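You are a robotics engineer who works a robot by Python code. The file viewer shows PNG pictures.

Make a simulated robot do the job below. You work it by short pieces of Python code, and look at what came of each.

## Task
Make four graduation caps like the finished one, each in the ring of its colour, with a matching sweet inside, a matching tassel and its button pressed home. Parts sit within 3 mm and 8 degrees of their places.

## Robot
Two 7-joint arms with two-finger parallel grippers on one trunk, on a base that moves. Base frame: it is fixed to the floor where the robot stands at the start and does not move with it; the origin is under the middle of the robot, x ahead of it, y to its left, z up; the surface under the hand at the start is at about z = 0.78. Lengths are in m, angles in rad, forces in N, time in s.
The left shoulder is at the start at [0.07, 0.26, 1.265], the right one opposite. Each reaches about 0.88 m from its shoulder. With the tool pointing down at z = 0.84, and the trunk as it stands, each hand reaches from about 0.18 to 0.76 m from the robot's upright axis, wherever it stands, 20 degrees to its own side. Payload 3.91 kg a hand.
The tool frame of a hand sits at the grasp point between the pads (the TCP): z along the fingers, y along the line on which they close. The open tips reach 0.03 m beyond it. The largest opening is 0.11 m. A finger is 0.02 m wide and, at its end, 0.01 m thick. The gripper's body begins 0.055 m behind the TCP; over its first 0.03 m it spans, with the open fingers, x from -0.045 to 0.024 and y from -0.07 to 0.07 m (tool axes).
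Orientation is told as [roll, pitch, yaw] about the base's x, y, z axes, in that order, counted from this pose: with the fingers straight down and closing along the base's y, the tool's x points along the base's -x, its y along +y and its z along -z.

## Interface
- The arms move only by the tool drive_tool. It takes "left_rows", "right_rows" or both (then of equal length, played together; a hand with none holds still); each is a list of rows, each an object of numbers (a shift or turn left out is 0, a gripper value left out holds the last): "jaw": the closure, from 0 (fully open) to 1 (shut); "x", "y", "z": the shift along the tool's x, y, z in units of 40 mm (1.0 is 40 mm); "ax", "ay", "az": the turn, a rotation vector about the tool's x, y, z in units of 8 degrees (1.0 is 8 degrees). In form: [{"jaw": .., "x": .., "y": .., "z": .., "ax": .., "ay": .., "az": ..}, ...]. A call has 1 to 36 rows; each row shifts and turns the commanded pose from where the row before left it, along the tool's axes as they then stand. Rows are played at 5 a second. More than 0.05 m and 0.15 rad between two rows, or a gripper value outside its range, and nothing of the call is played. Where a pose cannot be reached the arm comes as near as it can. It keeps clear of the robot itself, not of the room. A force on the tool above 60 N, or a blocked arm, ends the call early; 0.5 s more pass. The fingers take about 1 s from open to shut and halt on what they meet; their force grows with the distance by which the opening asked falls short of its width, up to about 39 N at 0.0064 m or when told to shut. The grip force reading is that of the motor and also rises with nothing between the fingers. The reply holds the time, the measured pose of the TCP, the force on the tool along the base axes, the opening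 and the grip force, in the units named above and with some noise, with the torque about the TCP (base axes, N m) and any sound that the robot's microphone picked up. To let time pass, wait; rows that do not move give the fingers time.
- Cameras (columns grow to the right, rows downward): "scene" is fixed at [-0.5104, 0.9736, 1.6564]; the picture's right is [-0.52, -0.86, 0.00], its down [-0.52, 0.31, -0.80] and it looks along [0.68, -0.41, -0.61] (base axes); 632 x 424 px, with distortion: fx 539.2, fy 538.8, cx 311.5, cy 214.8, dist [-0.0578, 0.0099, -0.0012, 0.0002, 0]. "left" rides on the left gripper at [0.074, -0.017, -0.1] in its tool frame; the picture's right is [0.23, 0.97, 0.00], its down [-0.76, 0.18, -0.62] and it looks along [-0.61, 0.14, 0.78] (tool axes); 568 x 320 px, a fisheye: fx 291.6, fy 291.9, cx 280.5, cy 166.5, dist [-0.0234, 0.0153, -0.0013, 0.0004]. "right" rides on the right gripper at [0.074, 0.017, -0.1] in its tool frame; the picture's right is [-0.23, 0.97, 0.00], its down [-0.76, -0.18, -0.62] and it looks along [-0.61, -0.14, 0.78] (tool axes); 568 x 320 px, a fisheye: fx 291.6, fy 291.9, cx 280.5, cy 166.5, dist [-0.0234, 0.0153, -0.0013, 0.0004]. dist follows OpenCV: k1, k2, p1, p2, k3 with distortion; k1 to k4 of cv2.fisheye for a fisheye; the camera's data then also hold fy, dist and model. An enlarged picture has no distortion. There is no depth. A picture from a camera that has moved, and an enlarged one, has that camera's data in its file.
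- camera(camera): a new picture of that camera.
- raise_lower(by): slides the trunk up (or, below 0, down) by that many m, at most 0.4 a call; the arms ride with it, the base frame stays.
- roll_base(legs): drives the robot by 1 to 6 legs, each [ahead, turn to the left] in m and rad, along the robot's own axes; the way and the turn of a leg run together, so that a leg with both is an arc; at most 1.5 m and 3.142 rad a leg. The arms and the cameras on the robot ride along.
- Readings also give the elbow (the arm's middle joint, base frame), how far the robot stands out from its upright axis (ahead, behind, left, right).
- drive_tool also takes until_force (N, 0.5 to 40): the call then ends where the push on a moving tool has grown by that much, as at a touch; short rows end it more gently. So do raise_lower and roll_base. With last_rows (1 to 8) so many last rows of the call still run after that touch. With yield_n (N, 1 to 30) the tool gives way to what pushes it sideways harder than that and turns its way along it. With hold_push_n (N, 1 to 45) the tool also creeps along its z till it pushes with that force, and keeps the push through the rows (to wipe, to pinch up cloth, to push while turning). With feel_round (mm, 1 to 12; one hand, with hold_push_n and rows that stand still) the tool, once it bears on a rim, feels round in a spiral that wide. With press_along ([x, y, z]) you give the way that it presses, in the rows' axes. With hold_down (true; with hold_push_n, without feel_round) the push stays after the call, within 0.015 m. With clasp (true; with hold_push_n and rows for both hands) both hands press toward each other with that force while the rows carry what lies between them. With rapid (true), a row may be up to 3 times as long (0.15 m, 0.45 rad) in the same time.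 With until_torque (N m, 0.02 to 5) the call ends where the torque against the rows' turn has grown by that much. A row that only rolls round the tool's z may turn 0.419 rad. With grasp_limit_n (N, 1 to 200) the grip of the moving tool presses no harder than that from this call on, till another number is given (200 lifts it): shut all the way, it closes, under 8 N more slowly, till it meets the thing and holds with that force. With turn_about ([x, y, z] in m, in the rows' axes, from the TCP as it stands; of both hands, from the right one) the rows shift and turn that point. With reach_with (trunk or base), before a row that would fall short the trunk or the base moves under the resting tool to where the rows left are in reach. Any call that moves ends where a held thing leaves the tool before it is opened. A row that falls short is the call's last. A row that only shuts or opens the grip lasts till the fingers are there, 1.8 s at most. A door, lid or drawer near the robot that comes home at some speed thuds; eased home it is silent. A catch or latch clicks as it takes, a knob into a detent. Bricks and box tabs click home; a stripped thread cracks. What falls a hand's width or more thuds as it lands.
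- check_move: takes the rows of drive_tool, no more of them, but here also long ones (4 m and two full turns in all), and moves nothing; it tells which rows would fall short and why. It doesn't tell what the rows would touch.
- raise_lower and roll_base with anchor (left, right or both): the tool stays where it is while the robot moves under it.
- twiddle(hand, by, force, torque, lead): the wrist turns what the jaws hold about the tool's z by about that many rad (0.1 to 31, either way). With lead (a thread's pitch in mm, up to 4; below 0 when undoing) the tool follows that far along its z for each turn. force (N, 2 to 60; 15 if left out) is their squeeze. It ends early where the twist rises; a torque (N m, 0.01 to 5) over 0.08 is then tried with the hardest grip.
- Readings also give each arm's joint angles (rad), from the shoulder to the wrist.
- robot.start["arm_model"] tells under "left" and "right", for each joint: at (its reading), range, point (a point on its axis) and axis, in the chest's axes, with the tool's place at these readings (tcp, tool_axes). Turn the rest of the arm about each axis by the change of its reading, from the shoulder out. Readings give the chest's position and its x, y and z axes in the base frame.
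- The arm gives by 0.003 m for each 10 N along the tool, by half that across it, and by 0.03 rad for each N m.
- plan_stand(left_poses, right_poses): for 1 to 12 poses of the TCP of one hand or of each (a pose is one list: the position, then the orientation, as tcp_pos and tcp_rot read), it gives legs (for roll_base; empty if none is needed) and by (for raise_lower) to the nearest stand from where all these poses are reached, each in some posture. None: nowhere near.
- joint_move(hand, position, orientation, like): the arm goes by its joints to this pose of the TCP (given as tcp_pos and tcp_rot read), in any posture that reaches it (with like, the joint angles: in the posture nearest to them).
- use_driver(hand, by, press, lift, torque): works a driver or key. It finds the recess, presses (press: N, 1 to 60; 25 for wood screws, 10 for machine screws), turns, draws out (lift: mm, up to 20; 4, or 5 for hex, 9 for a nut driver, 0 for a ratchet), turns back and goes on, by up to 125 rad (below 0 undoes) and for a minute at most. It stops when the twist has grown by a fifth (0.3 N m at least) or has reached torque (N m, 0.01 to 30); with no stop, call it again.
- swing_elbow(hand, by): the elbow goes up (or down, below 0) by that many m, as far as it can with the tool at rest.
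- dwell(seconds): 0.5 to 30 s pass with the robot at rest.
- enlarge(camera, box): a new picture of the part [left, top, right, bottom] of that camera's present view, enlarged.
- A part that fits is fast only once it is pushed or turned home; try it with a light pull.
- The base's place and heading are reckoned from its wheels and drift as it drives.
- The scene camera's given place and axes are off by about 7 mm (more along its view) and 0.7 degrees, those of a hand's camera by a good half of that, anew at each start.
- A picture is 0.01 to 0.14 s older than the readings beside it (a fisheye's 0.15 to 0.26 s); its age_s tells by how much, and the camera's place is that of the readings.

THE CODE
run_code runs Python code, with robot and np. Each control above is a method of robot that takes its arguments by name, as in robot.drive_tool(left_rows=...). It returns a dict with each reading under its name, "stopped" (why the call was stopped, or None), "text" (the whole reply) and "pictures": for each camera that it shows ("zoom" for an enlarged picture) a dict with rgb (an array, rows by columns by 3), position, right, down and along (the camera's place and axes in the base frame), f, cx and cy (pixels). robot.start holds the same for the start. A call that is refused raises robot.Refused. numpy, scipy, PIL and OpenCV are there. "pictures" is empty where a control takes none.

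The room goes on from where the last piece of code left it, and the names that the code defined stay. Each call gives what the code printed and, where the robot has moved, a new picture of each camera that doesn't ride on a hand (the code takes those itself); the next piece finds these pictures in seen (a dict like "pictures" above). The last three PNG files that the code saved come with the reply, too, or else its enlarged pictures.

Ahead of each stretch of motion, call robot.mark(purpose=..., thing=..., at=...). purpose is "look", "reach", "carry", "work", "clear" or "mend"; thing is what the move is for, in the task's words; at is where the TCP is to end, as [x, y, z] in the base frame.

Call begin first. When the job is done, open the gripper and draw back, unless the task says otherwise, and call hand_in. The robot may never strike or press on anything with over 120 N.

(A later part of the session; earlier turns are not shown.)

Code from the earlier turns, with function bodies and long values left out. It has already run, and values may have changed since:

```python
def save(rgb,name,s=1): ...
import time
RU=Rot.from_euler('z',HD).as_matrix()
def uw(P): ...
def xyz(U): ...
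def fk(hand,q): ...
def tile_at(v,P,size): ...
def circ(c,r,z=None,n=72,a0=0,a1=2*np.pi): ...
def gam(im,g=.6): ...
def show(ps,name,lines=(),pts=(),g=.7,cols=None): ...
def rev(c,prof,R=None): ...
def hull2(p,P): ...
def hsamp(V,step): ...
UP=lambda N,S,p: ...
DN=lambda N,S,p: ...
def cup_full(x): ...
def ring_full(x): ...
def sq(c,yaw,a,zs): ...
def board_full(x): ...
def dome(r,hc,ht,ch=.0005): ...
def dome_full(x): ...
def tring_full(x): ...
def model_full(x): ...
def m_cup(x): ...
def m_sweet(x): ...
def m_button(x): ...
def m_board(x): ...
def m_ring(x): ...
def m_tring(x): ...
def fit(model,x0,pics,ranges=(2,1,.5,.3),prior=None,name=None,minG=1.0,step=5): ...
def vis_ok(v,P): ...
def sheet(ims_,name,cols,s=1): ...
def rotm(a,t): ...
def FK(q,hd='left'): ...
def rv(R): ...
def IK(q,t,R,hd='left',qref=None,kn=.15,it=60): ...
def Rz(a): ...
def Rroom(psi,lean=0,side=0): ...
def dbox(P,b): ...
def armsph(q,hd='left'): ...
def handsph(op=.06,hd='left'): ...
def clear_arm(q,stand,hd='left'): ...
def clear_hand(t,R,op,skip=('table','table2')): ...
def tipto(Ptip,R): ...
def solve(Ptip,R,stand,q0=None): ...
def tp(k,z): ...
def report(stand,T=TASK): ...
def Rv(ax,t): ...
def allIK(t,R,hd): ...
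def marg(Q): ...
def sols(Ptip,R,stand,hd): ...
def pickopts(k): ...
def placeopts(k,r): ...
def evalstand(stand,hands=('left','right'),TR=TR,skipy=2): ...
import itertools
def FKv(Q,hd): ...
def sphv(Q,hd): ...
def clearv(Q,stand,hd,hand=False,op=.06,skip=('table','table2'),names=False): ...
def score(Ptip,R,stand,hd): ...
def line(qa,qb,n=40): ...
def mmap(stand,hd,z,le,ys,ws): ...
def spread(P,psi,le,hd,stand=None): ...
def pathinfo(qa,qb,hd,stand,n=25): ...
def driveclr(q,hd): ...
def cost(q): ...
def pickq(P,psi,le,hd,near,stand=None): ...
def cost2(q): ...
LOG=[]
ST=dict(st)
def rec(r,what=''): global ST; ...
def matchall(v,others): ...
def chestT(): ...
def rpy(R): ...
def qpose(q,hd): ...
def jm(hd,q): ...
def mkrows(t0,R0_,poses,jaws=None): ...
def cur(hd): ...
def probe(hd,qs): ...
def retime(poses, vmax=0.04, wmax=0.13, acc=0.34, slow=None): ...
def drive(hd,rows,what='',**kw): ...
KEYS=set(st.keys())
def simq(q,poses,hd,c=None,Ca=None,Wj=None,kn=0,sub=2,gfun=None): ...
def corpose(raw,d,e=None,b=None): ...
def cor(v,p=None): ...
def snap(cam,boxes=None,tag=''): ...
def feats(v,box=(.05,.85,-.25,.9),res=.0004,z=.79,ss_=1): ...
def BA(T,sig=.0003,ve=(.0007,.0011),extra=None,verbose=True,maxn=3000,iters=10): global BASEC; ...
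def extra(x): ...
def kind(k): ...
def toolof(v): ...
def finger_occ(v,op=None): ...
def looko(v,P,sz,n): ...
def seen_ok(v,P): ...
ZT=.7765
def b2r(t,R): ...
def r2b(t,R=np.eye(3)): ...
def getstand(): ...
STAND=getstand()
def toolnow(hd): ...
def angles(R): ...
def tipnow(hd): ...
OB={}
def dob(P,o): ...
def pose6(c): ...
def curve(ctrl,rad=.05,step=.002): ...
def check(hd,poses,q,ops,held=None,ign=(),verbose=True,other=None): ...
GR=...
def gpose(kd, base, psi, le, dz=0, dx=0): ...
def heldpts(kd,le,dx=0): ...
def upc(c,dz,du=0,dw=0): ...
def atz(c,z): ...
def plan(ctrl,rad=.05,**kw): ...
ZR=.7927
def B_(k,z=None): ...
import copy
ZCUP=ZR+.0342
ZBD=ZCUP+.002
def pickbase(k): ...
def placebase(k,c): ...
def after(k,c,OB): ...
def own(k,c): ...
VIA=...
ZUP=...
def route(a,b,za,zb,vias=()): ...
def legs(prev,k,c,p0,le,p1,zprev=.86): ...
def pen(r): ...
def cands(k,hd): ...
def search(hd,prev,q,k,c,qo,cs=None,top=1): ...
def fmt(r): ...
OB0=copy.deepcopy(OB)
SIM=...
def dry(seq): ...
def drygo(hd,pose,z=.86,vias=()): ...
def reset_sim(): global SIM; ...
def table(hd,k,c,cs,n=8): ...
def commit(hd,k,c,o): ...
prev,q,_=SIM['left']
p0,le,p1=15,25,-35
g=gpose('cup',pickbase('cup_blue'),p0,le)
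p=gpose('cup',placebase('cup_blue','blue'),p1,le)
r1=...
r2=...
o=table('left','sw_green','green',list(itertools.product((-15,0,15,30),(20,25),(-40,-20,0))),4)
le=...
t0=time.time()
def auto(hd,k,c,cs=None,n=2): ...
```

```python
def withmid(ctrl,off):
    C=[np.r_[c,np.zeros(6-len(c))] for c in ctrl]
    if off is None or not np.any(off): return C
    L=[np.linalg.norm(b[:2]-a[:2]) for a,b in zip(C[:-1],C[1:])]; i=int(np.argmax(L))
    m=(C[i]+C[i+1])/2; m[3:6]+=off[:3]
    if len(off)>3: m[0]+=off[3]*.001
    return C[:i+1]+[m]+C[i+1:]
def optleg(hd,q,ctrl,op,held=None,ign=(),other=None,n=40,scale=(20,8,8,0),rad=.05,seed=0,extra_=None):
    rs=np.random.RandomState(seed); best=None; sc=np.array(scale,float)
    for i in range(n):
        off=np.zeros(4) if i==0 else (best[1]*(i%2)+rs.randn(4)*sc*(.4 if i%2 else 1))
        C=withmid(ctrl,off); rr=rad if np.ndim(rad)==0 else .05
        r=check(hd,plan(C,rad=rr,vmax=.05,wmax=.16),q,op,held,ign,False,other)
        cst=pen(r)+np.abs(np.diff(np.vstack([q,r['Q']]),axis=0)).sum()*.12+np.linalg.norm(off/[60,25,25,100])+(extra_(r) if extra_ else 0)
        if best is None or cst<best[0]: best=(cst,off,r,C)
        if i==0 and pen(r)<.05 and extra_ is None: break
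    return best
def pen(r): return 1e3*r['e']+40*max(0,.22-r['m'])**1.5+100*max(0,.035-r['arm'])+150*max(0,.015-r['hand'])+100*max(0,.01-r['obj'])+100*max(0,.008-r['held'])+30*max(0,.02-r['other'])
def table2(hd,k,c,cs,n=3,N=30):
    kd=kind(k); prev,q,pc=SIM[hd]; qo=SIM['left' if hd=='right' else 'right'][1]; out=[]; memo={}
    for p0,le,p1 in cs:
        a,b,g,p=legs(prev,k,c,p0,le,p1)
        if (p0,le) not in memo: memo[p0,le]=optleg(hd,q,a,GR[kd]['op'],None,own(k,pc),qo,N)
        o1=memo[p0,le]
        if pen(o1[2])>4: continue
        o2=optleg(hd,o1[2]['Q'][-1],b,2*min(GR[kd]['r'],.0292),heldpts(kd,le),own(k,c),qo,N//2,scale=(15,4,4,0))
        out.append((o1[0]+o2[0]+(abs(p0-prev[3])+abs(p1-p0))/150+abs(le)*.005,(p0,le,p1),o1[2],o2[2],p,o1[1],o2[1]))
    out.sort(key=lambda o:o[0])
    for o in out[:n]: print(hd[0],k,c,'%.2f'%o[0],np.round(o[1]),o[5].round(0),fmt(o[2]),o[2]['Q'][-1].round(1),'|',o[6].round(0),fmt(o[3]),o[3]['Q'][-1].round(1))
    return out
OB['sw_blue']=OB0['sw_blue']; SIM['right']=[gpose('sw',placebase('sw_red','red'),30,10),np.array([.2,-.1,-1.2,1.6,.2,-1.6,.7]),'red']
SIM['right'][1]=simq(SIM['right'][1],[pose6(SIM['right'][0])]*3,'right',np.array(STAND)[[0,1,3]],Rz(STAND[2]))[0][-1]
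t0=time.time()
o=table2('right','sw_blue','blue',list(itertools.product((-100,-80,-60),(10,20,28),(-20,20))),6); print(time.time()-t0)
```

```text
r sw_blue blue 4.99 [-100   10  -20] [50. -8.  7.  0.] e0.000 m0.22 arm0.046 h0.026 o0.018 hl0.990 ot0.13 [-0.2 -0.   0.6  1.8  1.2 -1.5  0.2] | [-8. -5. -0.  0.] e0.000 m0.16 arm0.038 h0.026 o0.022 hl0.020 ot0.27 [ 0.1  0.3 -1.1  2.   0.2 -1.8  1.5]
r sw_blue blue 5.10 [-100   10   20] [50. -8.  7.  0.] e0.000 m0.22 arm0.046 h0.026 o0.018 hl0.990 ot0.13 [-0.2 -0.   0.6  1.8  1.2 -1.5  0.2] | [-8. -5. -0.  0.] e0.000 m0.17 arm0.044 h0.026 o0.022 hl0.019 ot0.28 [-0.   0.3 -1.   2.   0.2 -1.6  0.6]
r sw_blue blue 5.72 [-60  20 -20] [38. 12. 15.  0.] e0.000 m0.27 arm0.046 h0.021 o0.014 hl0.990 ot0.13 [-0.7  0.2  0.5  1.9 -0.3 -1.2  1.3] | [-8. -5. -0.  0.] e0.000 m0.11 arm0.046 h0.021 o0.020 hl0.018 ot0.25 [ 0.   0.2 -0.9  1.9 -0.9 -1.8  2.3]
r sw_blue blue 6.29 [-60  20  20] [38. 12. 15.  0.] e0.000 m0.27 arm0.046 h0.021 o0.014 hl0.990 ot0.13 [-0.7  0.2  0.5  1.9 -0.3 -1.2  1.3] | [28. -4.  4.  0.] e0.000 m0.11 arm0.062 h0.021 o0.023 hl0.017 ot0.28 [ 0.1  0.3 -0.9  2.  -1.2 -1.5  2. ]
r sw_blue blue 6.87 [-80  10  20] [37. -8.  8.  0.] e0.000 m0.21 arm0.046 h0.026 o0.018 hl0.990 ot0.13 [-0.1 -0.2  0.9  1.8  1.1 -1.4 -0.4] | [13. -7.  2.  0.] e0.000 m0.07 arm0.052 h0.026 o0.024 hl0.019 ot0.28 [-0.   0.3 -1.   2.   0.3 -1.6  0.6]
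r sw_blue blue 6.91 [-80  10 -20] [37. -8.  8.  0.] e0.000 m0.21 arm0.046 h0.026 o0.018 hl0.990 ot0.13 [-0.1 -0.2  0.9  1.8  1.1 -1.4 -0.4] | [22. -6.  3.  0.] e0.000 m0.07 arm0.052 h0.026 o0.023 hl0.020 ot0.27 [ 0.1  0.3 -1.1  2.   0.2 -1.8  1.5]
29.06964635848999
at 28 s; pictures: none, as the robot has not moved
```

```python
reset_sim()
def view(hd,tag=''):
    return snap(hd,[],tag)
def vtool(v):
    t,R=toolof(v); return RU.T@t,RU.T@R
def vtip(v):
    t,R=vtool(v); return np.r_[t+.03*R[:,2],angles(R)]
def room2x(P,yaw=None): return xyz(P)*1e3 if yaw is None else np.r_[xyz(P)*1e3,yaw+15.6]
def meas(v,model,P,sz,yaw=None,zc=0,prior=(10,10,1.),ranges=(3,2,1,.5,.3),n=560,occ=(),tile=True,name=None,**kw):
    Pw=xyz(P)+[0,0,zc]
    if tile: tile_at(v,Pw,sz)
    p=looko(v,Pw,sz,n); p['occ']=list(p['occ'])+list(occ)
    x,info=fit(model,room2x(P,yaw),[p],ranges,prior=list(prior)+([10] if yaw is not None else []),name=name,**kw)
    Pm=uw(x[:3])*1e-3; meas.p=p
    t,R=vtool(v)
    print('meas',(Pm*1e3).round(2),'d',((Pm-P)*1e3).round(2),'yaw',None if yaw is None else round(x[3]-15.6,2),info,'sd',fit.sd.round(2),'in tool',((Pm-t)@R*1e3).round(2))
    return Pm if yaw is None else (Pm,x[3]-15.6)
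v=view('left'); print(vtip(v),tipnow('left'))
Pm=meas(v,m_cup,pickbase('cup_green'),.07,zc=.017,name='a.png')
Pm2=meas(v,m_cup,pickbase('cup_green'),.07,zc=.017,prior=(10,10,10),tile=False)
```

```text
[ 0.4514  0.4565  0.8594  0.5871 14.8992  0.0908] [ 0.4513  0.4564  0.8601  0.5648 14.9012  0.1195]
meas [468.91 452.66 777.92] d [ 0.26 -0.7   1.42] yaw None (257, 0.055, 0.8) sd [0.12 0.06 0.17] in tool [  4.11  -4.16 113.21]
meas [468.87 452.66 777.98] d [ 0.22 -0.7   1.48] yaw None (258, 0.052, 0.8) sd [0.12 0.06 0.17] in tool [  4.14  -4.16 113.14]
at 28 s; pictures: a.png
```

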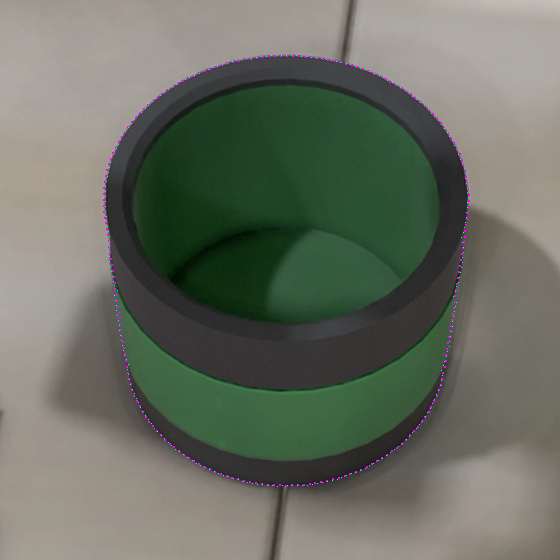

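```python
def J(op): return 1-op/.11
JAW={'left':0.,'right':0.}
def qnow(hd): return np.array(ST[hd+'_joint angles'])
def at_(c): return r2b(pose6(c)[0])[0].round(4).tolist()
def prep(hd,ctrl,op=None,held=None,ign=(),rad=.05,jspan=(0,.6),**kw):
    poses=plan(ctrl,rad,**kw); n=len(poses); j0=JAW[hd]
    if op is None: jaws=[None]*n; ops=ST[hd+'_opening']
    else:
        s=np.clip((np.arange(1,n+1)/n-jspan[0])/(jspan[1]-jspan[0]),0,1); jaws=list(j0+(J(op)-j0)*s); ops=.11*(1-np.r_[j0,jaws][:-1])
    r=check(hd,poses,qnow(hd),ops,held,ign); rows=mkrows(*pose6(ctrl[0]),poses,jaws)
    ck=robot.check_move(**{hd+'_rows':rows[:36]})['text'].split('\n')[0]
    r.update(rows=rows,ck=ck,end=ctrl[-1],hd=hd,ok=ck.startswith('every') and r['e']<1e-3 and r['arm']>.012 and r['hand']>.006 and r['obj']>.003 and r['held']>.003 and len(rows)<=36)
    if not r['ok']: print('NOT OK',ck)
    return r
def run(p,what='',pre=(),post=(),force=False,**kw):
    assert p['ok'] or force
    hd=p['hd']; rows=list(pre)+p['rows']+list(post)
    r=drive(hd,rows,what,**kw)
    for w_ in rows:
        if 'jaw' in w_: JAW[hd]=w_['jaw']
    t=tipnow(hd); e=t-np.r_[p['end'],np.zeros(6-len(p['end']))]; print('   end err mm',(e[:3]*1e3).round(1),'deg',e[3:].round(2),'dq vs sim',(qnow(hd)-p['Q'][-1]).round(2))
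    return r
KEYS|={"right joints allow a turn about the tool's z of","left joints allow a turn about the tool's z of"}
g=gpose('cup',Pm,0,15); a=vtip(v)
p=prep('left',[a,upc(g,.03),g],op=.06,ign=('cup_green',),vmax=.025)
robot.mark(purpose='reach',thing='green cup of a graduation cap',at=at_(g))
r=run(p,'down'); 
v=view('left'); 
Pm3=meas(v,m_cup,Pm,.07,zc=.017,prior=(10,10,10),name='a.png'); t,R=pose6(g); print('wanted',(Pm-t)@R*1e3)
```

```text
n 6 e 0.0000 marg 0.34 (j2@5) dq 0.06 arm 0.065 self hand (0.119, 'card', 5) obj (0.031, 'bt1', 5) held  other 0.36 q [-0.25 -0.06 -0.12  1.91  0.36 -1.39 -0.46]
down n 6 t 29.4 stop None q [-0.253, -0.056, -0.126, 1.908, 0.356, -1.393, -0.449] F [0.7, -0.2, 0.0] op 0.0602 0.2 chest z 1.3894 {}
   end err mm [-0.4 -0.   0.6] deg [ 0.05 -0.18 -0.1 ] dq vs sim [-0.    0.   -0.01  0.   -0.   -0.    0.01]
meas [468.73 452.58 774.27] d [-0.18 -0.08 -3.64] yaw None (255, 0.05, 0.86) sd [0.11 0.06 0.12] in tool [ 7.54  0.12 52.6 ]
wanted [ 6.9881  0.     48.8331]
at 29 s; pictures: scene, a.png
```

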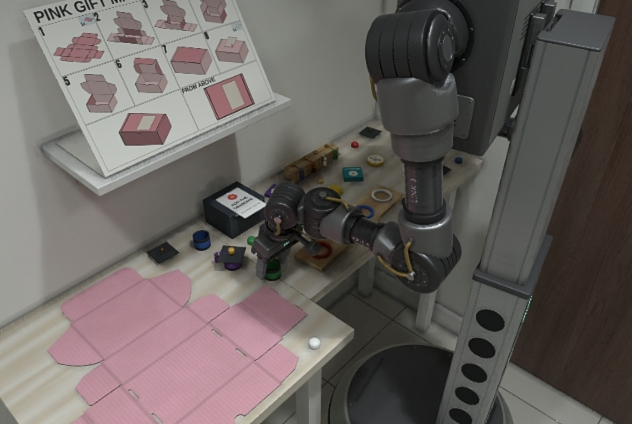

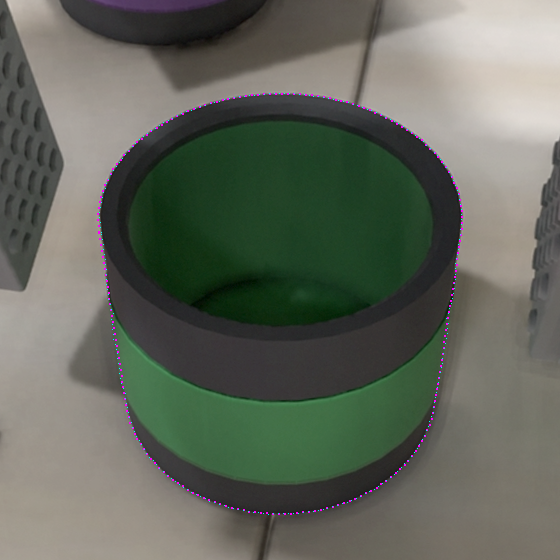

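```python
print(v['raw']['age_s'],v['tiles'][0]['age_s'],v['raw']['position'],LOG[-1]['cam']['left']['position'])
v=view('left'); print(v['raw']['age_s'],v['raw']['position'])
Pm3=meas(v,m_cup,Pm,.07,zc=.017,prior=(10,10,10),name='a.png')
```

```text
0.24 0.24 [0.2423 0.5113 0.9054] [0.2423 0.5113 0.9054]
0.24 [0.2423 0.5113 0.9054]
meas [468.73 452.58 774.27] d [-0.17 -0.08 -3.65] yaw None (255, 0.05, 0.86) sd [0.11 0.06 0.12] in tool [ 7.54  0.12 52.6 ]
at 29 s; pictures: a.png
```

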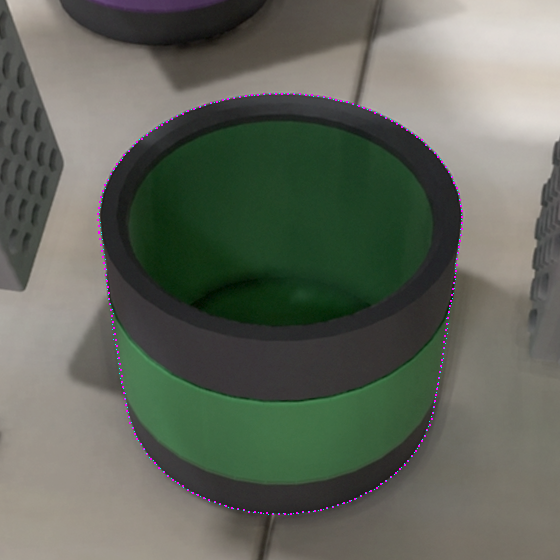

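```python
def grip(hd,n,still=1):
    r=drive(hd,[{'jaw':1.0}]+[{}]*still,'grip',grasp_limit_n=n); JAW[hd]=1.; return r
r=grip('left',12)
v=view('left'); 
Pm3=meas(v,m_cup,Pm,.07,zc=.017,prior=(10,10,10),name='a.png')
```

```text
grip n 2 t 31.4 stop None q [-0.253, -0.056, -0.126, 1.908, 0.356, -1.393, -0.449] F [0.1, -0.1, -1.1] op 0.0411 10.8 chest z 1.3894 {'left_mean force': [0.08, -0.03, 0.08], 'right_mean force': [0.0, 0.03, -0.07]}
meas [468.31 452.73 778.61] d [-0.6   0.07  0.69] yaw None (181, 0.038, 0.97) sd [0.11 0.07 0.12] in tool [ 6.8   0.2  48.35]
at 31 s; pictures: scene, a.png
```

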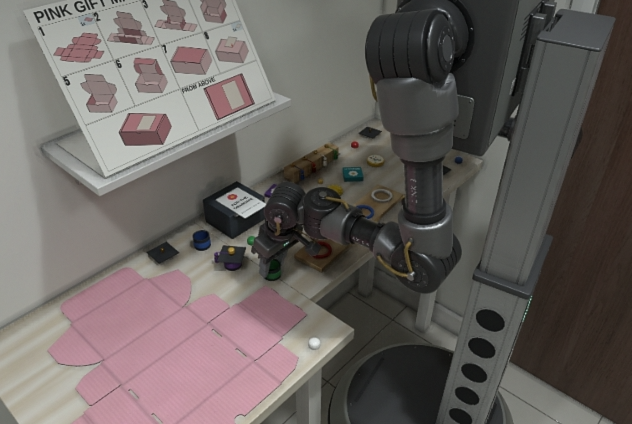

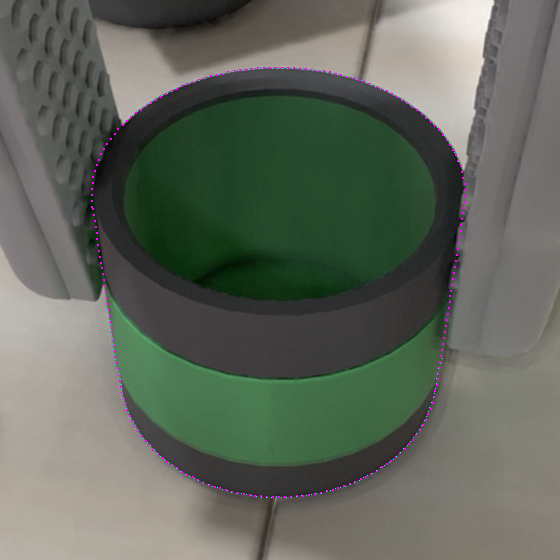

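```python
def inhand(v,P): t,R=vtool(v); return (P-t)@R
def ppose(H,target,psi,le,side=0):
    R=Rroom(psi,le,side); return np.r_[np.array(target)-R@H+.03*R[:,2],psi,le,side]
STILL=[{},{}]
def shape(kd,H,R,yaw=0):
    # points of the held part (room orientation, upright) relative to TCP
    g=GR[kd]; c=R@H
    if kd=='bd': return sq(c,yaw,.0292,(-.0097,0))
    return rev(c,[(g['r'],0),(g['r'],g['h'])])
H=inhand(v,Pm3); a=vtip(v)
pp=ppose(H,B_('r_green',ZR),-12,15); hov=upc(pp,.026)
p=prep('left',route(a,hov,.85,.85),held=heldpts('cup',15),ign=own('cup_green','green'))
robot.mark(purpose='carry',thing='green cup into the green ring',at=at_(pp))
r=run(p,'carry',post=STILL)
def heldocc(v,kd,H,yaw=0):
    t,R=vtool(v); return [xyz(shape(kd,H,R,yaw)+t)]
v=view('left'); t,R=vtool(v)
Pc=meas(v,m_cup,t+R@H,.07,zc=.017,prior=(10,10,10),name='a.png'); 
Pr=meas(v,m_ring,B_('r_green',.7987),.085,occ=heldocc(v,'cup',H),name='b.png')
```

```text
n 10 e 0.0000 marg 0.37 (j2@0) dq 0.20 arm 0.072 self hand (0.112, 'shelf', 2) obj (0.039, 'bt1', 0) held (0.031, 'r_red', 4) other 0.14 q [ 0.15  0.21 -1.26  1.92  0.32 -1.59  0.56]
carry n 12 t 34.3 stop None q [0.152, 0.218, -1.264, 1.92, 0.311, -1.585, 0.576] F [-0.8, 0.2, 0.2] op 0.0408 10.9 chest z 1.3894 {'left_mean force': [0.07, -0.52, -0.22], 'right_mean force': [0.15, -0.03, 0.12]}
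   end err mm [-1.   0.8 -0.1] deg [ 0.07  0.27 -0.15] dq vs sim [ 0.    0.01 -0.01  0.   -0.01  0.01  0.02]
meas [440.81 231.   818.51] d [-0.03  0.06  0.11] yaw None (178, 0.039, 0.9) sd [0.12 0.06 0.13] in tool [ 6.81  0.25 48.23]
meas [440.95 230.16 800.18] d [-0.31  0.87  1.48] yaw None (206, 0.035, 0.96) sd [0.1  0.04 0.19] in tool [11.33 -0.48 66.  ]
at 34 s; pictures: scene, a.png, b.png
```

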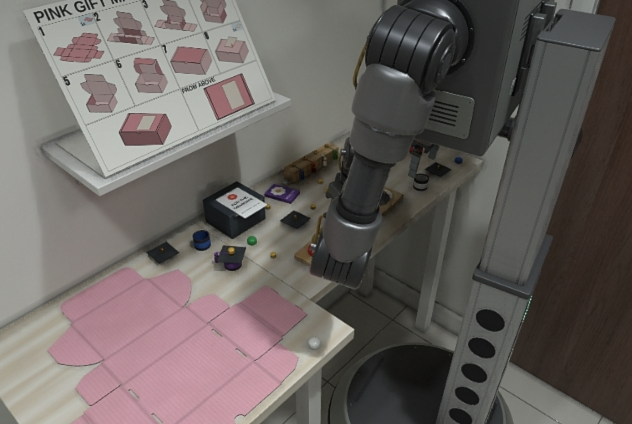

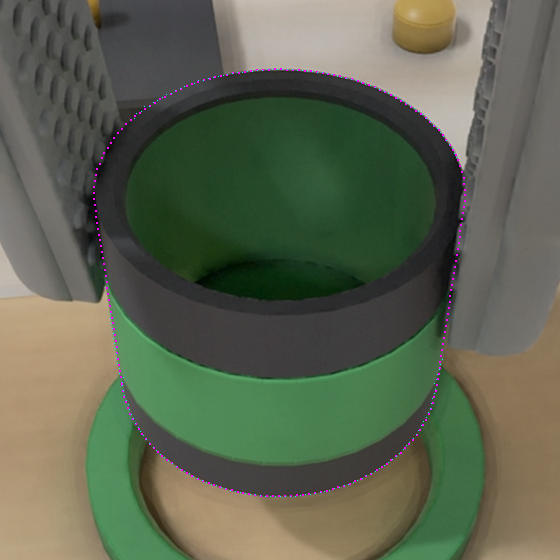

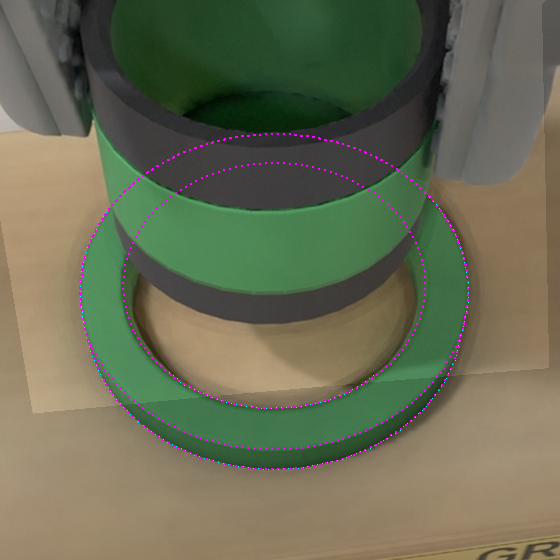

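```python
def lower(hd,a,goal,what,over=.002,near=.003,fine=.0008,F=3.,via=.012,coarse=.005,**kw):
    # from a (above) to goal: centre first, then straight down, last part slowly until touch
    a=np.r_[a,np.zeros(6-len(a))]; goal=np.r_[goal,np.zeros(6-len(goal))]; hgt=a[2]-goal[2]
    zs=[]; z=hgt
    n1=int(np.ceil(max(hgt-near,0)/coarse)); zs=list(np.linspace(hgt,near,n1+1)[1:]) if n1 else []
    z=min(near,hgt)
    while z>-over+1e-6: z-=fine; zs.append(z)
    poses=[]
    for z in zs:
        f=np.clip((hgt-z)/max(hgt-via,1e-4),0,1); c=a+(goal-a)*f; c[2]=goal[2]+z; poses.append(pose6(c))
    rows=mkrows(*pose6(a),poses); t0_=toolnow(hd)[0]
    r=drive(hd,rows,what,until_force=F,**kw); d=toolnow(hd)[0]-t0_
    print('   moved',(d*1e3).round(1),'wanted',((pose6(goal)[0]-pose6(a)[0])*1e3).round(1)); return r
H=inhand(v,Pc); a=vtip(v); goal=ppose(H,Pr-[0,0,.006],a[3],15)
r=lower('left',a,goal,'set down',over=.003); print(r['text'])
```

```text
set down n 13 t 36.6 stop stopped in row 9 (left hand): the force on the tool changed by as much as was asked; the commanded pose now lies on the row's line, as far along as the tool got q [0.124, 0.204, -1.243, 1.843, 0.305, -1.518, 0.557] F [0.6, -0.3, -0.3] op 0.0408 10.3 chest z 1.3894 {'stopped in row 9 (left hand)': "the force on the tool changed by as much as was asked; the commanded pose now lies on the row's line, as far along as the tool got"}
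   moved [  1.4  -1.8 -23.1] wanted [  0.3  -1.  -24.3]
time: 36.6
left_tcp_pos: [0.3628, 0.3335, 0.8446]
left_tcp_rot: [0.004, -0.262, 0.052]
left_wrist_force: [0.6, -0.3, -0.3]
left_torque: [-0.02, -0.02, 0.01]
left_opening: 0.0408
left_gripper_force: 10.3
left_joint angles: [0.124, 0.204, -1.243, 1.843, 0.305, -1.518, 0.557]
left_elbow: [0.0836, 0.5302, 1.0163]
right_tcp_pos: [0.4284, 0.0145, 0.8766]
right_tcp_rot: [-0.007, -0.118, 0.359]
right_wrist_force: [0.1, -0.7, 0.6]
right_torque: [-0.01, 0.03, 0.0]
right_opening: 0.1101
right_gripper_force: 0.1
right_joint angles: [-0.576, -0.014, 0.052, 2.278, 0.469, -1.585, -0.426]
right_elbow: [0.1168, -0.076, 1.0578]
left joints allow a turn about the tool's z of: [5.061, -3.491]
trunk travel left (down, up): [-0.9, 0.04]
robot x, y, heading: [0.1008, 0.2005, 0.449]
stands out: [0.324, 0.284, 0.372, 0.381]
chest position: [0.1021, 0.2006, 1.3894]
chest axes: [[0.9004, 0.435, 0.0], [-0.435, 0.9004, 0.0001], [0.0, -0.0001, 1.0]]
stopped in row 9 (left hand): the force on the tool changed by as much as was asked; the commanded pose now lies on the row's line, as far along as the tool got
at 37 s; pictures: scene
```

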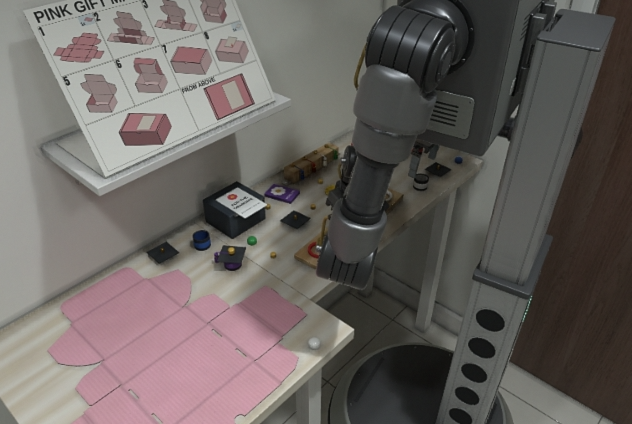

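```python
v=view('left'); t,R=vtool(v)
Pr2=meas(v,m_ring,np.r_[Pr[:2],.7995],.085,occ=heldocc(v,'cup',H),prior=(10,10,3),name='b.png')
def m_cuptop(x): return [(m_cup(x)[0][0],lambda N,S,p:N[:,1]<.35)]
Pc2=meas(v,m_cuptop,t+R@H,.07,zc=.017,prior=(.5,.5,.5),tile=False); print((Pc2-Pr2)*1e3)
```

```text
meas [442.13 228.69 799.71] d [ 1.18 -1.48  0.21] yaw None (128, 0.026, 0.99) sd [0.16 0.07 0.3 ] in tool [ 5.12  0.54 43.25]
meas [441.56 228.38 794.53] d [-0.16 -0.12  0.06] yaw None (103, 0.049, 0.91) sd [0.29 0.1  0.21] in tool [ 6.92  0.11 48.13]
[-0.5662 -0.3066 -5.1868]
at 37 s; pictures: b.png
```

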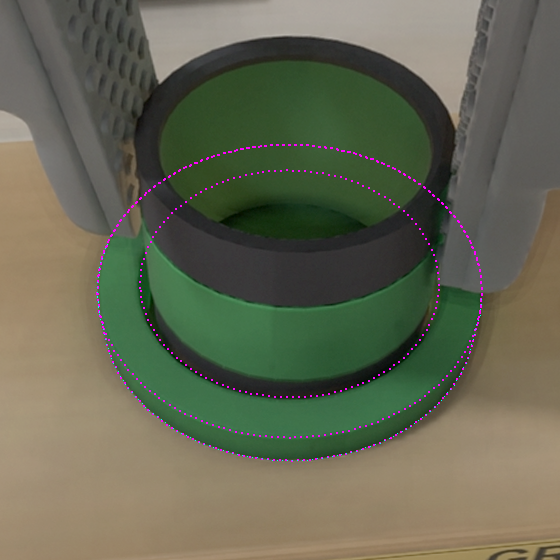

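```python
after('cup_green','green',OB)
def release(hd,op,thing):
    robot.mark(purpose='clear',thing=thing,at=r2b(toolnow(hd)[0]+[0,0,.04])[0].round(4).tolist())
    r=drive(hd,[{'jaw':J(op)}],'open'); JAW[hd]=J(op); return r
r=release('left',.06,'green cup of a graduation cap')
a=tipnow('left'); p0,le=15,25
g=gpose('cup',pickbase('cup_blue'),p0,le); hov=np.r_[g[0]-.012,g[1]+.003,.828,p0,le]
p=prep('left',[a,atz(a,.85),np.r_[.47,.50,.85,p0,le],np.r_[.58,.525,.845,p0,le],hov],ign=own('xx','green'),rad=[0,.03,.07,.05,0])
p2=check('left',plan([hov,upc(g,.012),g],vmax=.02),p['Q'][-1],.06,ign=('cup_blue',))
```

```text
open n 1 t 37.5 stop None q [0.124, 0.204, -1.243, 1.843, 0.305, -1.518, 0.557] F [-0.7, 0.4, -0.9] op 0.0599 0.0 chest z 1.3894 {'left_mean force': [-0.32, 0.32, 0.04], 'right_mean force': [-0.21, 0.04, 0.29]}
  n 15 e 0.0000 marg 0.40 (j6@1) dq 0.31 arm 0.037 shelf hand (0.019, 'box', 14) obj (0.01, 'modelb', 10) held  other 0.14 q [ 0.19  0.02 -0.18  1.5   0.19 -1.25  0.07]
  n 5 e 0.0000 marg 0.40 (j2@4) dq 0.05 arm 0.045 shelf hand (0.012, 'card', 4) obj (0.027, 'bd1', 4) held  other 0.37 q [ 0.22 -0.   -0.17  1.35  0.17 -1.14  0.08]
at 37 s; pictures: scene
```

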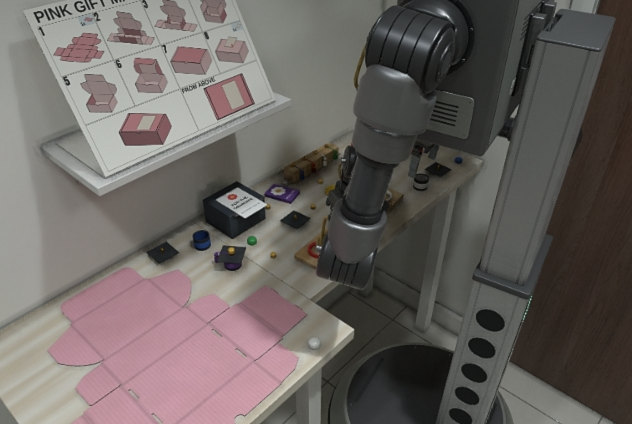

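```python
p=prep('left',[a,atz(a,.852),np.r_[.47,.50,.856,p0,le],np.r_[.595,.52,.852,p0,le],hov],ign=own('xx','green'),rad=[0,.03,.07,.04,0],vmax=.035)
robot.mark(purpose='reach',thing='blue cup of a graduation cap',at=at_(g))
r=run(p,'reach',post=STILL)
v=view('left'); Pm=meas(v,m_cup,pickbase('cup_blue'),.07,zc=.017,name='a.png',prior=(10,10,3)); save(v['raw']['rgb'],'b.png',1.5)
```

```text
n 17 e 0.0000 marg 0.39 (j6@2) dq 0.26 arm 0.033 shelf hand (0.019, 'box', 16) obj (0.016, 'cup_blue', 16) held  other 0.14 q [ 0.19 -0.   -0.16  1.5   0.24 -1.25 -0.  ]
reach n 19 t 41.3 stop None q [0.185, 0.01, -0.173, 1.503, 0.204, -1.248, 0.042] F [-0.1, 0.3, -0.2] op 0.0599 0.0 chest z 1.3894 {'left_mean force': [0.06, -0.11, 0.1], 'right_mean force': [0.26, 0.04, -0.04]}
   end err mm [-0.2  0.8 -0.3] deg [-0.21  0.15 -0.05] dq vs sim [-0.    0.01 -0.01  0.   -0.03  0.    0.04]
meas [674.31 496.67 778.21] d [-1.85 -0.33  1.71] yaw None (257, 0.062, 0.83) sd [0.11 0.09 0.13] in tool [15.05 -8.06 77.41]
at 41 s; pictures: scene, a.png, b.png
```

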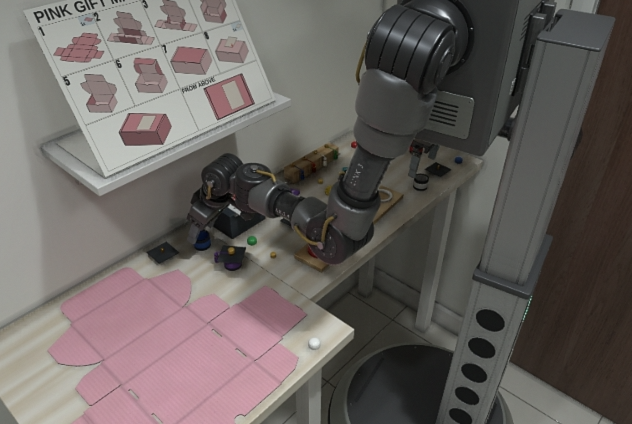

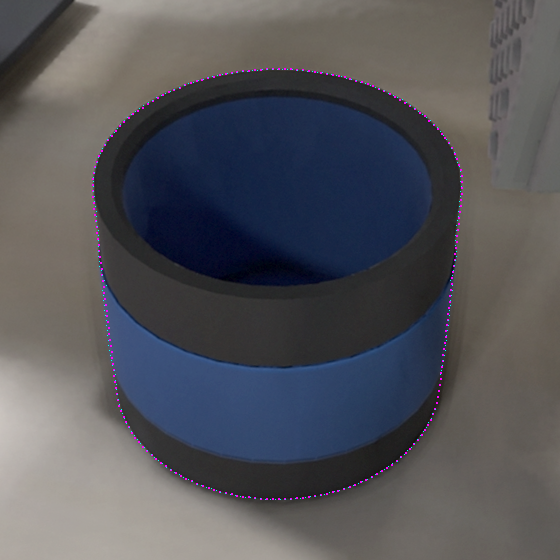

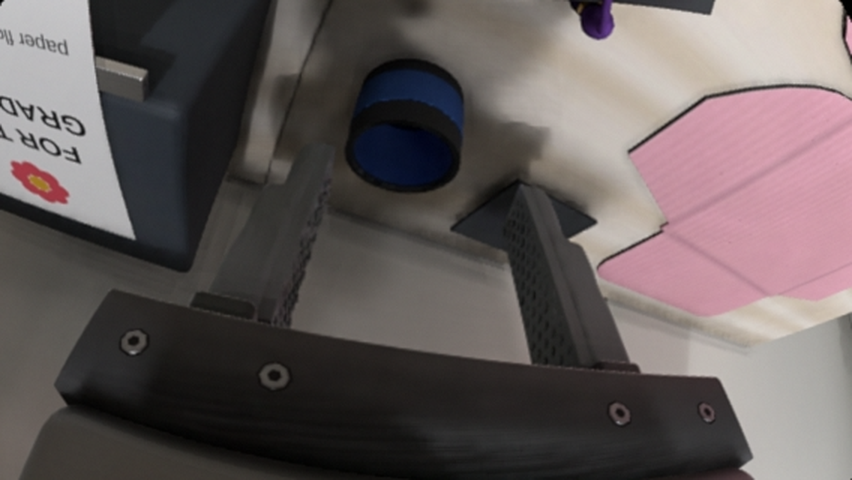

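```python
a=vtip(v); g=gpose('cup',Pm,p0,le,dz=.001)
p=prep('left',[a,upc(g,.014),g],ign=('cup_blue',),vmax=.02)
r=run(p,'down'); r=grip('left',12)
v=view('left'); Pc=meas(v,m_cup,Pm,.07,zc=.017,prior=(10,10,10),name='a.png'); H=inhand(v,Pc); a=vtip(v)
pp=ppose(H,B_('r_blue',ZR+.001),-35,le); hov=upc(pp,.026)
p=prep('left',[a,np.r_[a[0]-.005,a[1]+.008,.845,p0,le],np.r_[.61,.548,.851,p0,le],np.r_[.48,.53,.862,p0*.8,le],atz(pp,.868),hov],held=heldpts('cup',le),ign=own('cup_blue','blue'),rad=[0,.02,.03,.06,.04,0],vmax=.035)
```

```text
n 4 e 0.0000 marg 0.39 (j2@3) dq 0.05 arm 0.046 shelf hand (0.012, 'box', 3) obj (0.03, 'bd1', 3) held  other 0.37 q [ 0.21 -0.01 -0.16  1.37  0.19 -1.15  0.05]
down n 4 t 42.4 stop None q [0.216, -0.01, -0.166, 1.365, 0.19, -1.145, 0.051] F [0.1, -0.4, 0.0] op 0.0599 0.0 chest z 1.3894 {}
   end err mm [ 2.4 -0.7  1.3] deg [-0.22  0.2  -0.05] dq vs sim [ 0.    0.   -0.01 -0.    0.    0.   -0.  ]
grip n 2 t 44.5 stop None q [0.216, -0.012, -0.166, 1.365, 0.19, -1.147, 0.051] F [-0.2, -0.2, 0.0] op 0.041 11.6 chest z 1.3894 {'left_mean force': [0.23, -0.04, -0.06], 'right_mean force': [-0.04, -0.05, 0.04]}
meas [675.86 496.27 780.27] d [ 1.54 -0.41  2.05] yaw None (166, 0.046, 0.86) sd [0.12 0.11 0.11] in tool [12.06  0.01 46.78]
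  n 21 e 0.0000 marg 0.27 (j2@7) dq 0.28 arm 0.023 shelf hand (0.023, 'shelf', 2) obj (0.022, 'modelb', 5) held (0.013, 'modelt', 3) other 0.07 q [ 0.16  0.1  -1.32  1.8   0.23 -1.36  0.33]
at 45 s; pictures: scene, a.png
```

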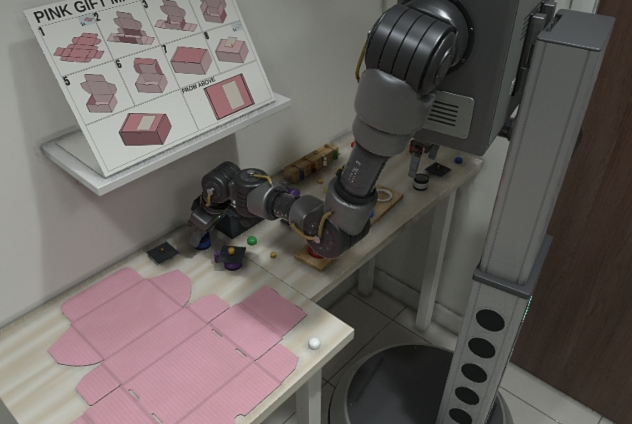

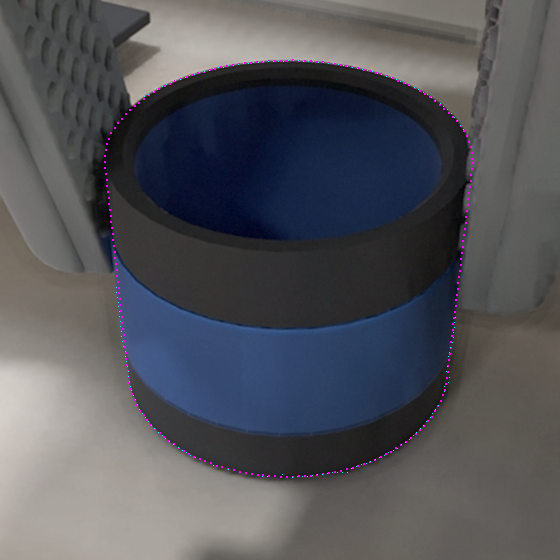

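```python
robot.mark(purpose='carry',thing='blue cup into the blue ring',at=at_(pp))
r=run(p,'carry',post=STILL)
def cup_hover(hd,c):
    v=view(hd); t,R=vtool(v)
    Pc=meas(v,m_cup,t+R@H,.07,zc=.017,prior=(10,10,10)); i1=fit.ims[0]
    Pr=meas(v,m_ring,B_('r_'+c,.7995),.085,occ=heldocc(v,'cup',H),prior=(10,10,2)); save(np.hstack([i1,fit.ims[0]]),'a.png')
    return v,Pc,Pr
v,Pc,Pr=cup_hover('left','blue')
```

```text
carry n 23 t 49.2 stop None q [0.175, 0.096, -1.337, 1.791, 0.187, -1.365, 0.386] F [0.1, 0.1, -0.7] op 0.041 11.4 chest z 1.3894 {'left_mean force': [0.21, -0.07, -0.08], 'right_mean force': [0.15, 0.02, 0.28]}
   end err mm [ 0.8 -2.2  0.5] deg [ 0.27 -0.27 -0.04] dq vs sim [ 0.02 -0.   -0.01 -0.01 -0.04 -0.01  0.06]
meas [451.11 131.06 819.37] d [ 0.53 -0.25 -0.2 ] yaw None (182, 0.043, 0.82) sd [0.14 0.07 0.13] in tool [11.61  0.11 47.19]
meas [450.38 133.29 799.73] d [ 0.8  -0.    0.23] yaw None (203, 0.043, 0.83) sd [0.13 0.04 0.19] in tool [21.5   1.56 64.27]
at 49 s; pictures: scene, a.png
```

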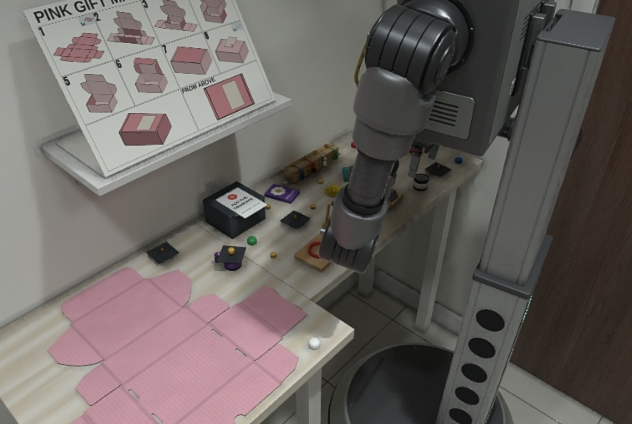

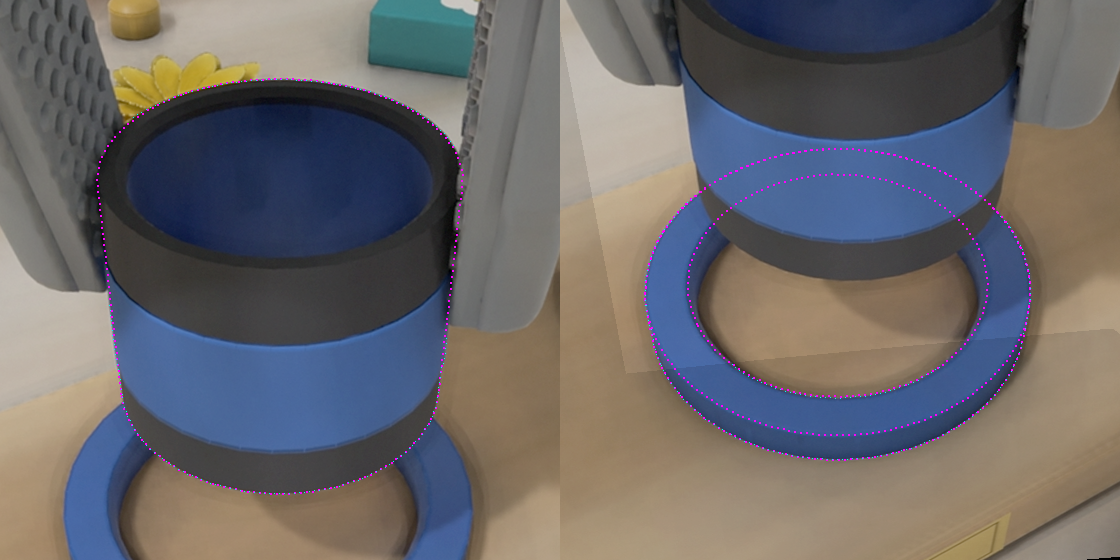

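```python
def cup_down(hd,c,v,Pc,Pr,le):
    H=inhand(v,Pc); a=vtip(v); goal=ppose(H,Pr-[0,0,.0056],a[3],a[4],a[5])
    r=lower(hd,a,goal,'set down',over=.003)
    v=view(hd); t,R=vtool(v)
    Pr2=meas(v,m_ring,np.r_[Pr[:2],.7995],.085,occ=heldocc(v,'cup',H),prior=(10,10,3),name='b.png')
    d=(t+R@H-Pr2)*1e3; print('cup-ring',d.round(2)); return d
d=cup_down('left','blue',v,Pc,Pr,25)
```

```text
set down n 13 t 51.9 stop stopped in row 11 (left hand): the force on the tool changed by as much as was asked; the commanded pose now lies on the row's line, as far along as the tool got q [0.157, 0.101, -1.326, 1.719, 0.176, -1.285, 0.384] F [-0.4, 1.1, 0.7] op 0.041 11.4 chest z 1.3894 {'stopped in row 11 (left hand)': "the force on the tool changed by as much as was asked; the commanded pose now lies on the row's line, as far along as the tool got"}
   moved [ -0.5   1.7 -25. ] wanted [ -0.7   2.2 -25.2]
meas [449.79 132.53 801.05] d [-0.59 -0.76  1.55] yaw None (139, 0.027, 1.0) sd [0.16 0.04 0.2 ] in tool [ 9.67 -0.42 41.66]
cup-ring [ 0.75  0.11 -5.84]
at 52 s; pictures: scene, b.png
```

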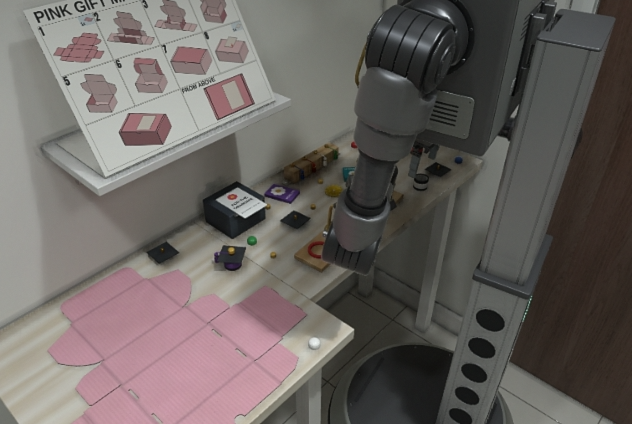

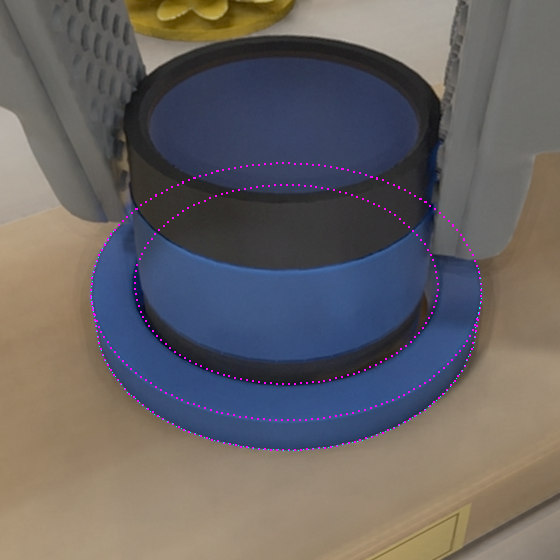

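```python
DZ=.0013
for k,o in list(OB.items()): OB[k]=o[:3]+(o[3]+DZ,)
ZT+=DZ; ZR+=DZ; ZCUP+=DZ; ZBD+=DZ
def pickbase(k): return B_(k,.8167+DZ if kind(k)=='ts' else ZT)
after('cup_blue','blue',OB)
r=release('left',.06,'blue cup of a graduation cap')
GR['sw'].update(zt=.0015)
def hover(g,dz,back=True):
    h_=np.r_[g,np.zeros(6-len(g))].copy(); h_[2]+=dz
    if back: h_[:2]-=Rz(g[3])[:2,0]*dz*np.tan(np.deg2rad(g[4]))*.6
    return h_
a=tipnow('left'); g=gpose('sw',pickbase('sw_green'),0,20,dx=.003); hov=hover(g,.028)
p=prep('left',[a,atz(a,.858),np.r_[.52,.37,.85,0,20],hov],op=.044,ign=own('sw_green','blue'),rad=[0,.03,.06,0],jspan=(.3,.8),vmax=.035)
p2=check('left',plan([hov,upc(g,.012),g],vmax=.02),p['Q'][-1],.044,ign=('sw_green',))
robot.mark(purpose='reach',thing='green sweet',at=at_(g))
r=run(p,'reach',post=STILL)
v=view('left'); Pm=meas(v,m_sweet,pickbase('sw_green'),.045,zc=.008,name='a.png',prior=(10,10,1))
```

```text
open n 1 t 52.4 stop None q [0.157, 0.101, -1.326, 1.719, 0.178, -1.285, 0.384] F [0.0, 1.5, -0.1] op 0.0599 0.2 chest z 1.3894 {'left_mean force': [-0.16, 0.26, 0.36], 'right_mean force': [-0.04, 0.26, 0.14]}
  n 13 e 0.0000 marg 0.43 (j2@12) dq 0.15 arm 0.062 shelf hand (0.015, 'card', 12) obj (0.023, 'Cgreen', 5) held  other 0.07 q [ 0.02  0.02 -0.34  1.68  0.11 -1.34  0.05]
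  n 4 e 0.0000 marg 0.41 (j2@3) dq 0.04 arm 0.065 shelf hand (0.015, 'card', 0) obj (0.018, 'model', 3) held  other 0.34 q [ 0.04  0.01 -0.32  1.57  0.1  -1.25  0.05]
reach n 15 t 55.8 stop None q [0.021, 0.016, -0.325, 1.674, 0.087, -1.342, 0.052] F [0.3, 0.0, 0.2] op 0.0451 0.1 chest z 1.3894 {'left_mean force': [-0.02, -0.23, -0.22], 'right_mean force': [0.12, -0.16, -0.25]}
   end err mm [ 0.5  0.5 -0.2] deg [ 0.15 -0.17 -0.42] dq vs sim [-0.   -0.01  0.02 -0.   -0.02  0.    0.  ]
meas [592.11 403.79 779.03] d [-0.64 -0.33  1.23] yaw None (202, 0.055, 0.66) sd [0.26 0.11 0.33] in tool [ 9.35 -1.42 59.4 ]
at 56 s; pictures: scene, a.png
```

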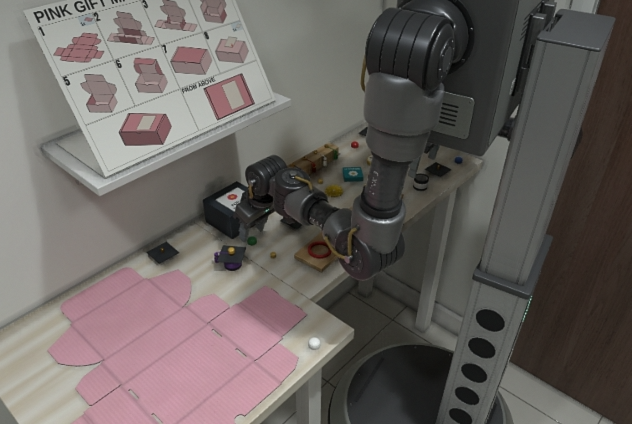

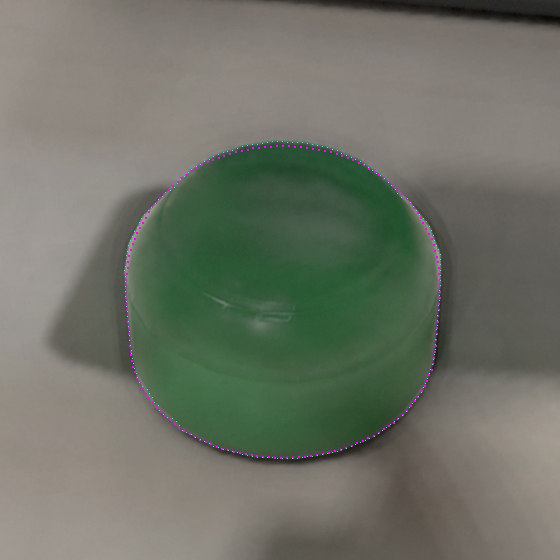

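```python
def m_sweet(x): return [(rev(x[:3]*1e-3,[(.0120,0),(.01255,.0006),(.01255,.0085),(.0121,.0105),(.0108,.0128),(.0085,.0148),(.0055,.0162),(.002,.0169)]),None)]
Pm=meas(v,m_sweet,pickbase('sw_green'),.045,zc=.008,name='b.png',prior=(10,10,1),tile=False)
a=vtip(v); g=gpose('sw',Pm,a[3],20,dx=.003)
p=prep('left',[a,upc(g,.014),g],ign=('sw_green',),vmax=.018)
r=run(p,'down'); r=grip('left',8)
v=view('left'); Pc=meas(v,m_sweet,Pm,.045,zc=.008,prior=(10,10,3),name='a.png'); H=inhand(v,Pc); t,R=pose6(g); print('wanted',(Pm-t)@R*1e3)
```

```text
meas [592.62 403.86 778.21] d [-0.13 -0.26  0.41] yaw None (203, 0.047, 0.78) sd [0.25 0.11 0.3 ] in tool [ 9.15 -1.34 60.35]
  n 4 e 0.0000 marg 0.41 (j2@3) dq 0.04 arm 0.065 shelf hand (0.015, 'card', 0) obj (0.018, 'model', 3) held  other 0.34 q [ 0.04  0.01 -0.33  1.57  0.09 -1.25  0.06]
down n 4 t 57.5 stop None q [0.033, 0.012, -0.335, 1.569, 0.091, -1.246, 0.059] F [0.2, 0.1, -0.1] op 0.044 0.2 chest z 1.3894 {}
   end err mm [ 0.6 -1.3  0.1] deg [-0.18  0.1  -0.1 ] dq vs sim [-0.    0.   -0.    0.   -0.    0.01 -0.  ]
grip n 2 t 59.5 stop None q [0.033, 0.012, -0.337, 1.569, 0.093, -1.246, 0.059] F [-0.1, 0.7, 0.0] op 0.0241 9.5 chest z 1.3894 {'left_mean force': [0.0, -0.12, 0.27], 'right_mean force': [-0.16, -0.1, -0.07]}
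meas [593.8  403.39 778.91] d [ 1.18 -0.47  0.71] yaw None (112, 0.023, 0.95) sd [0.27 0.15 0.27] in tool [ 4.85  0.13 32.42]
wanted [ 4.8712 -0.     33.463 ]
at 60 s; pictures: scene, b.png, a.png
```

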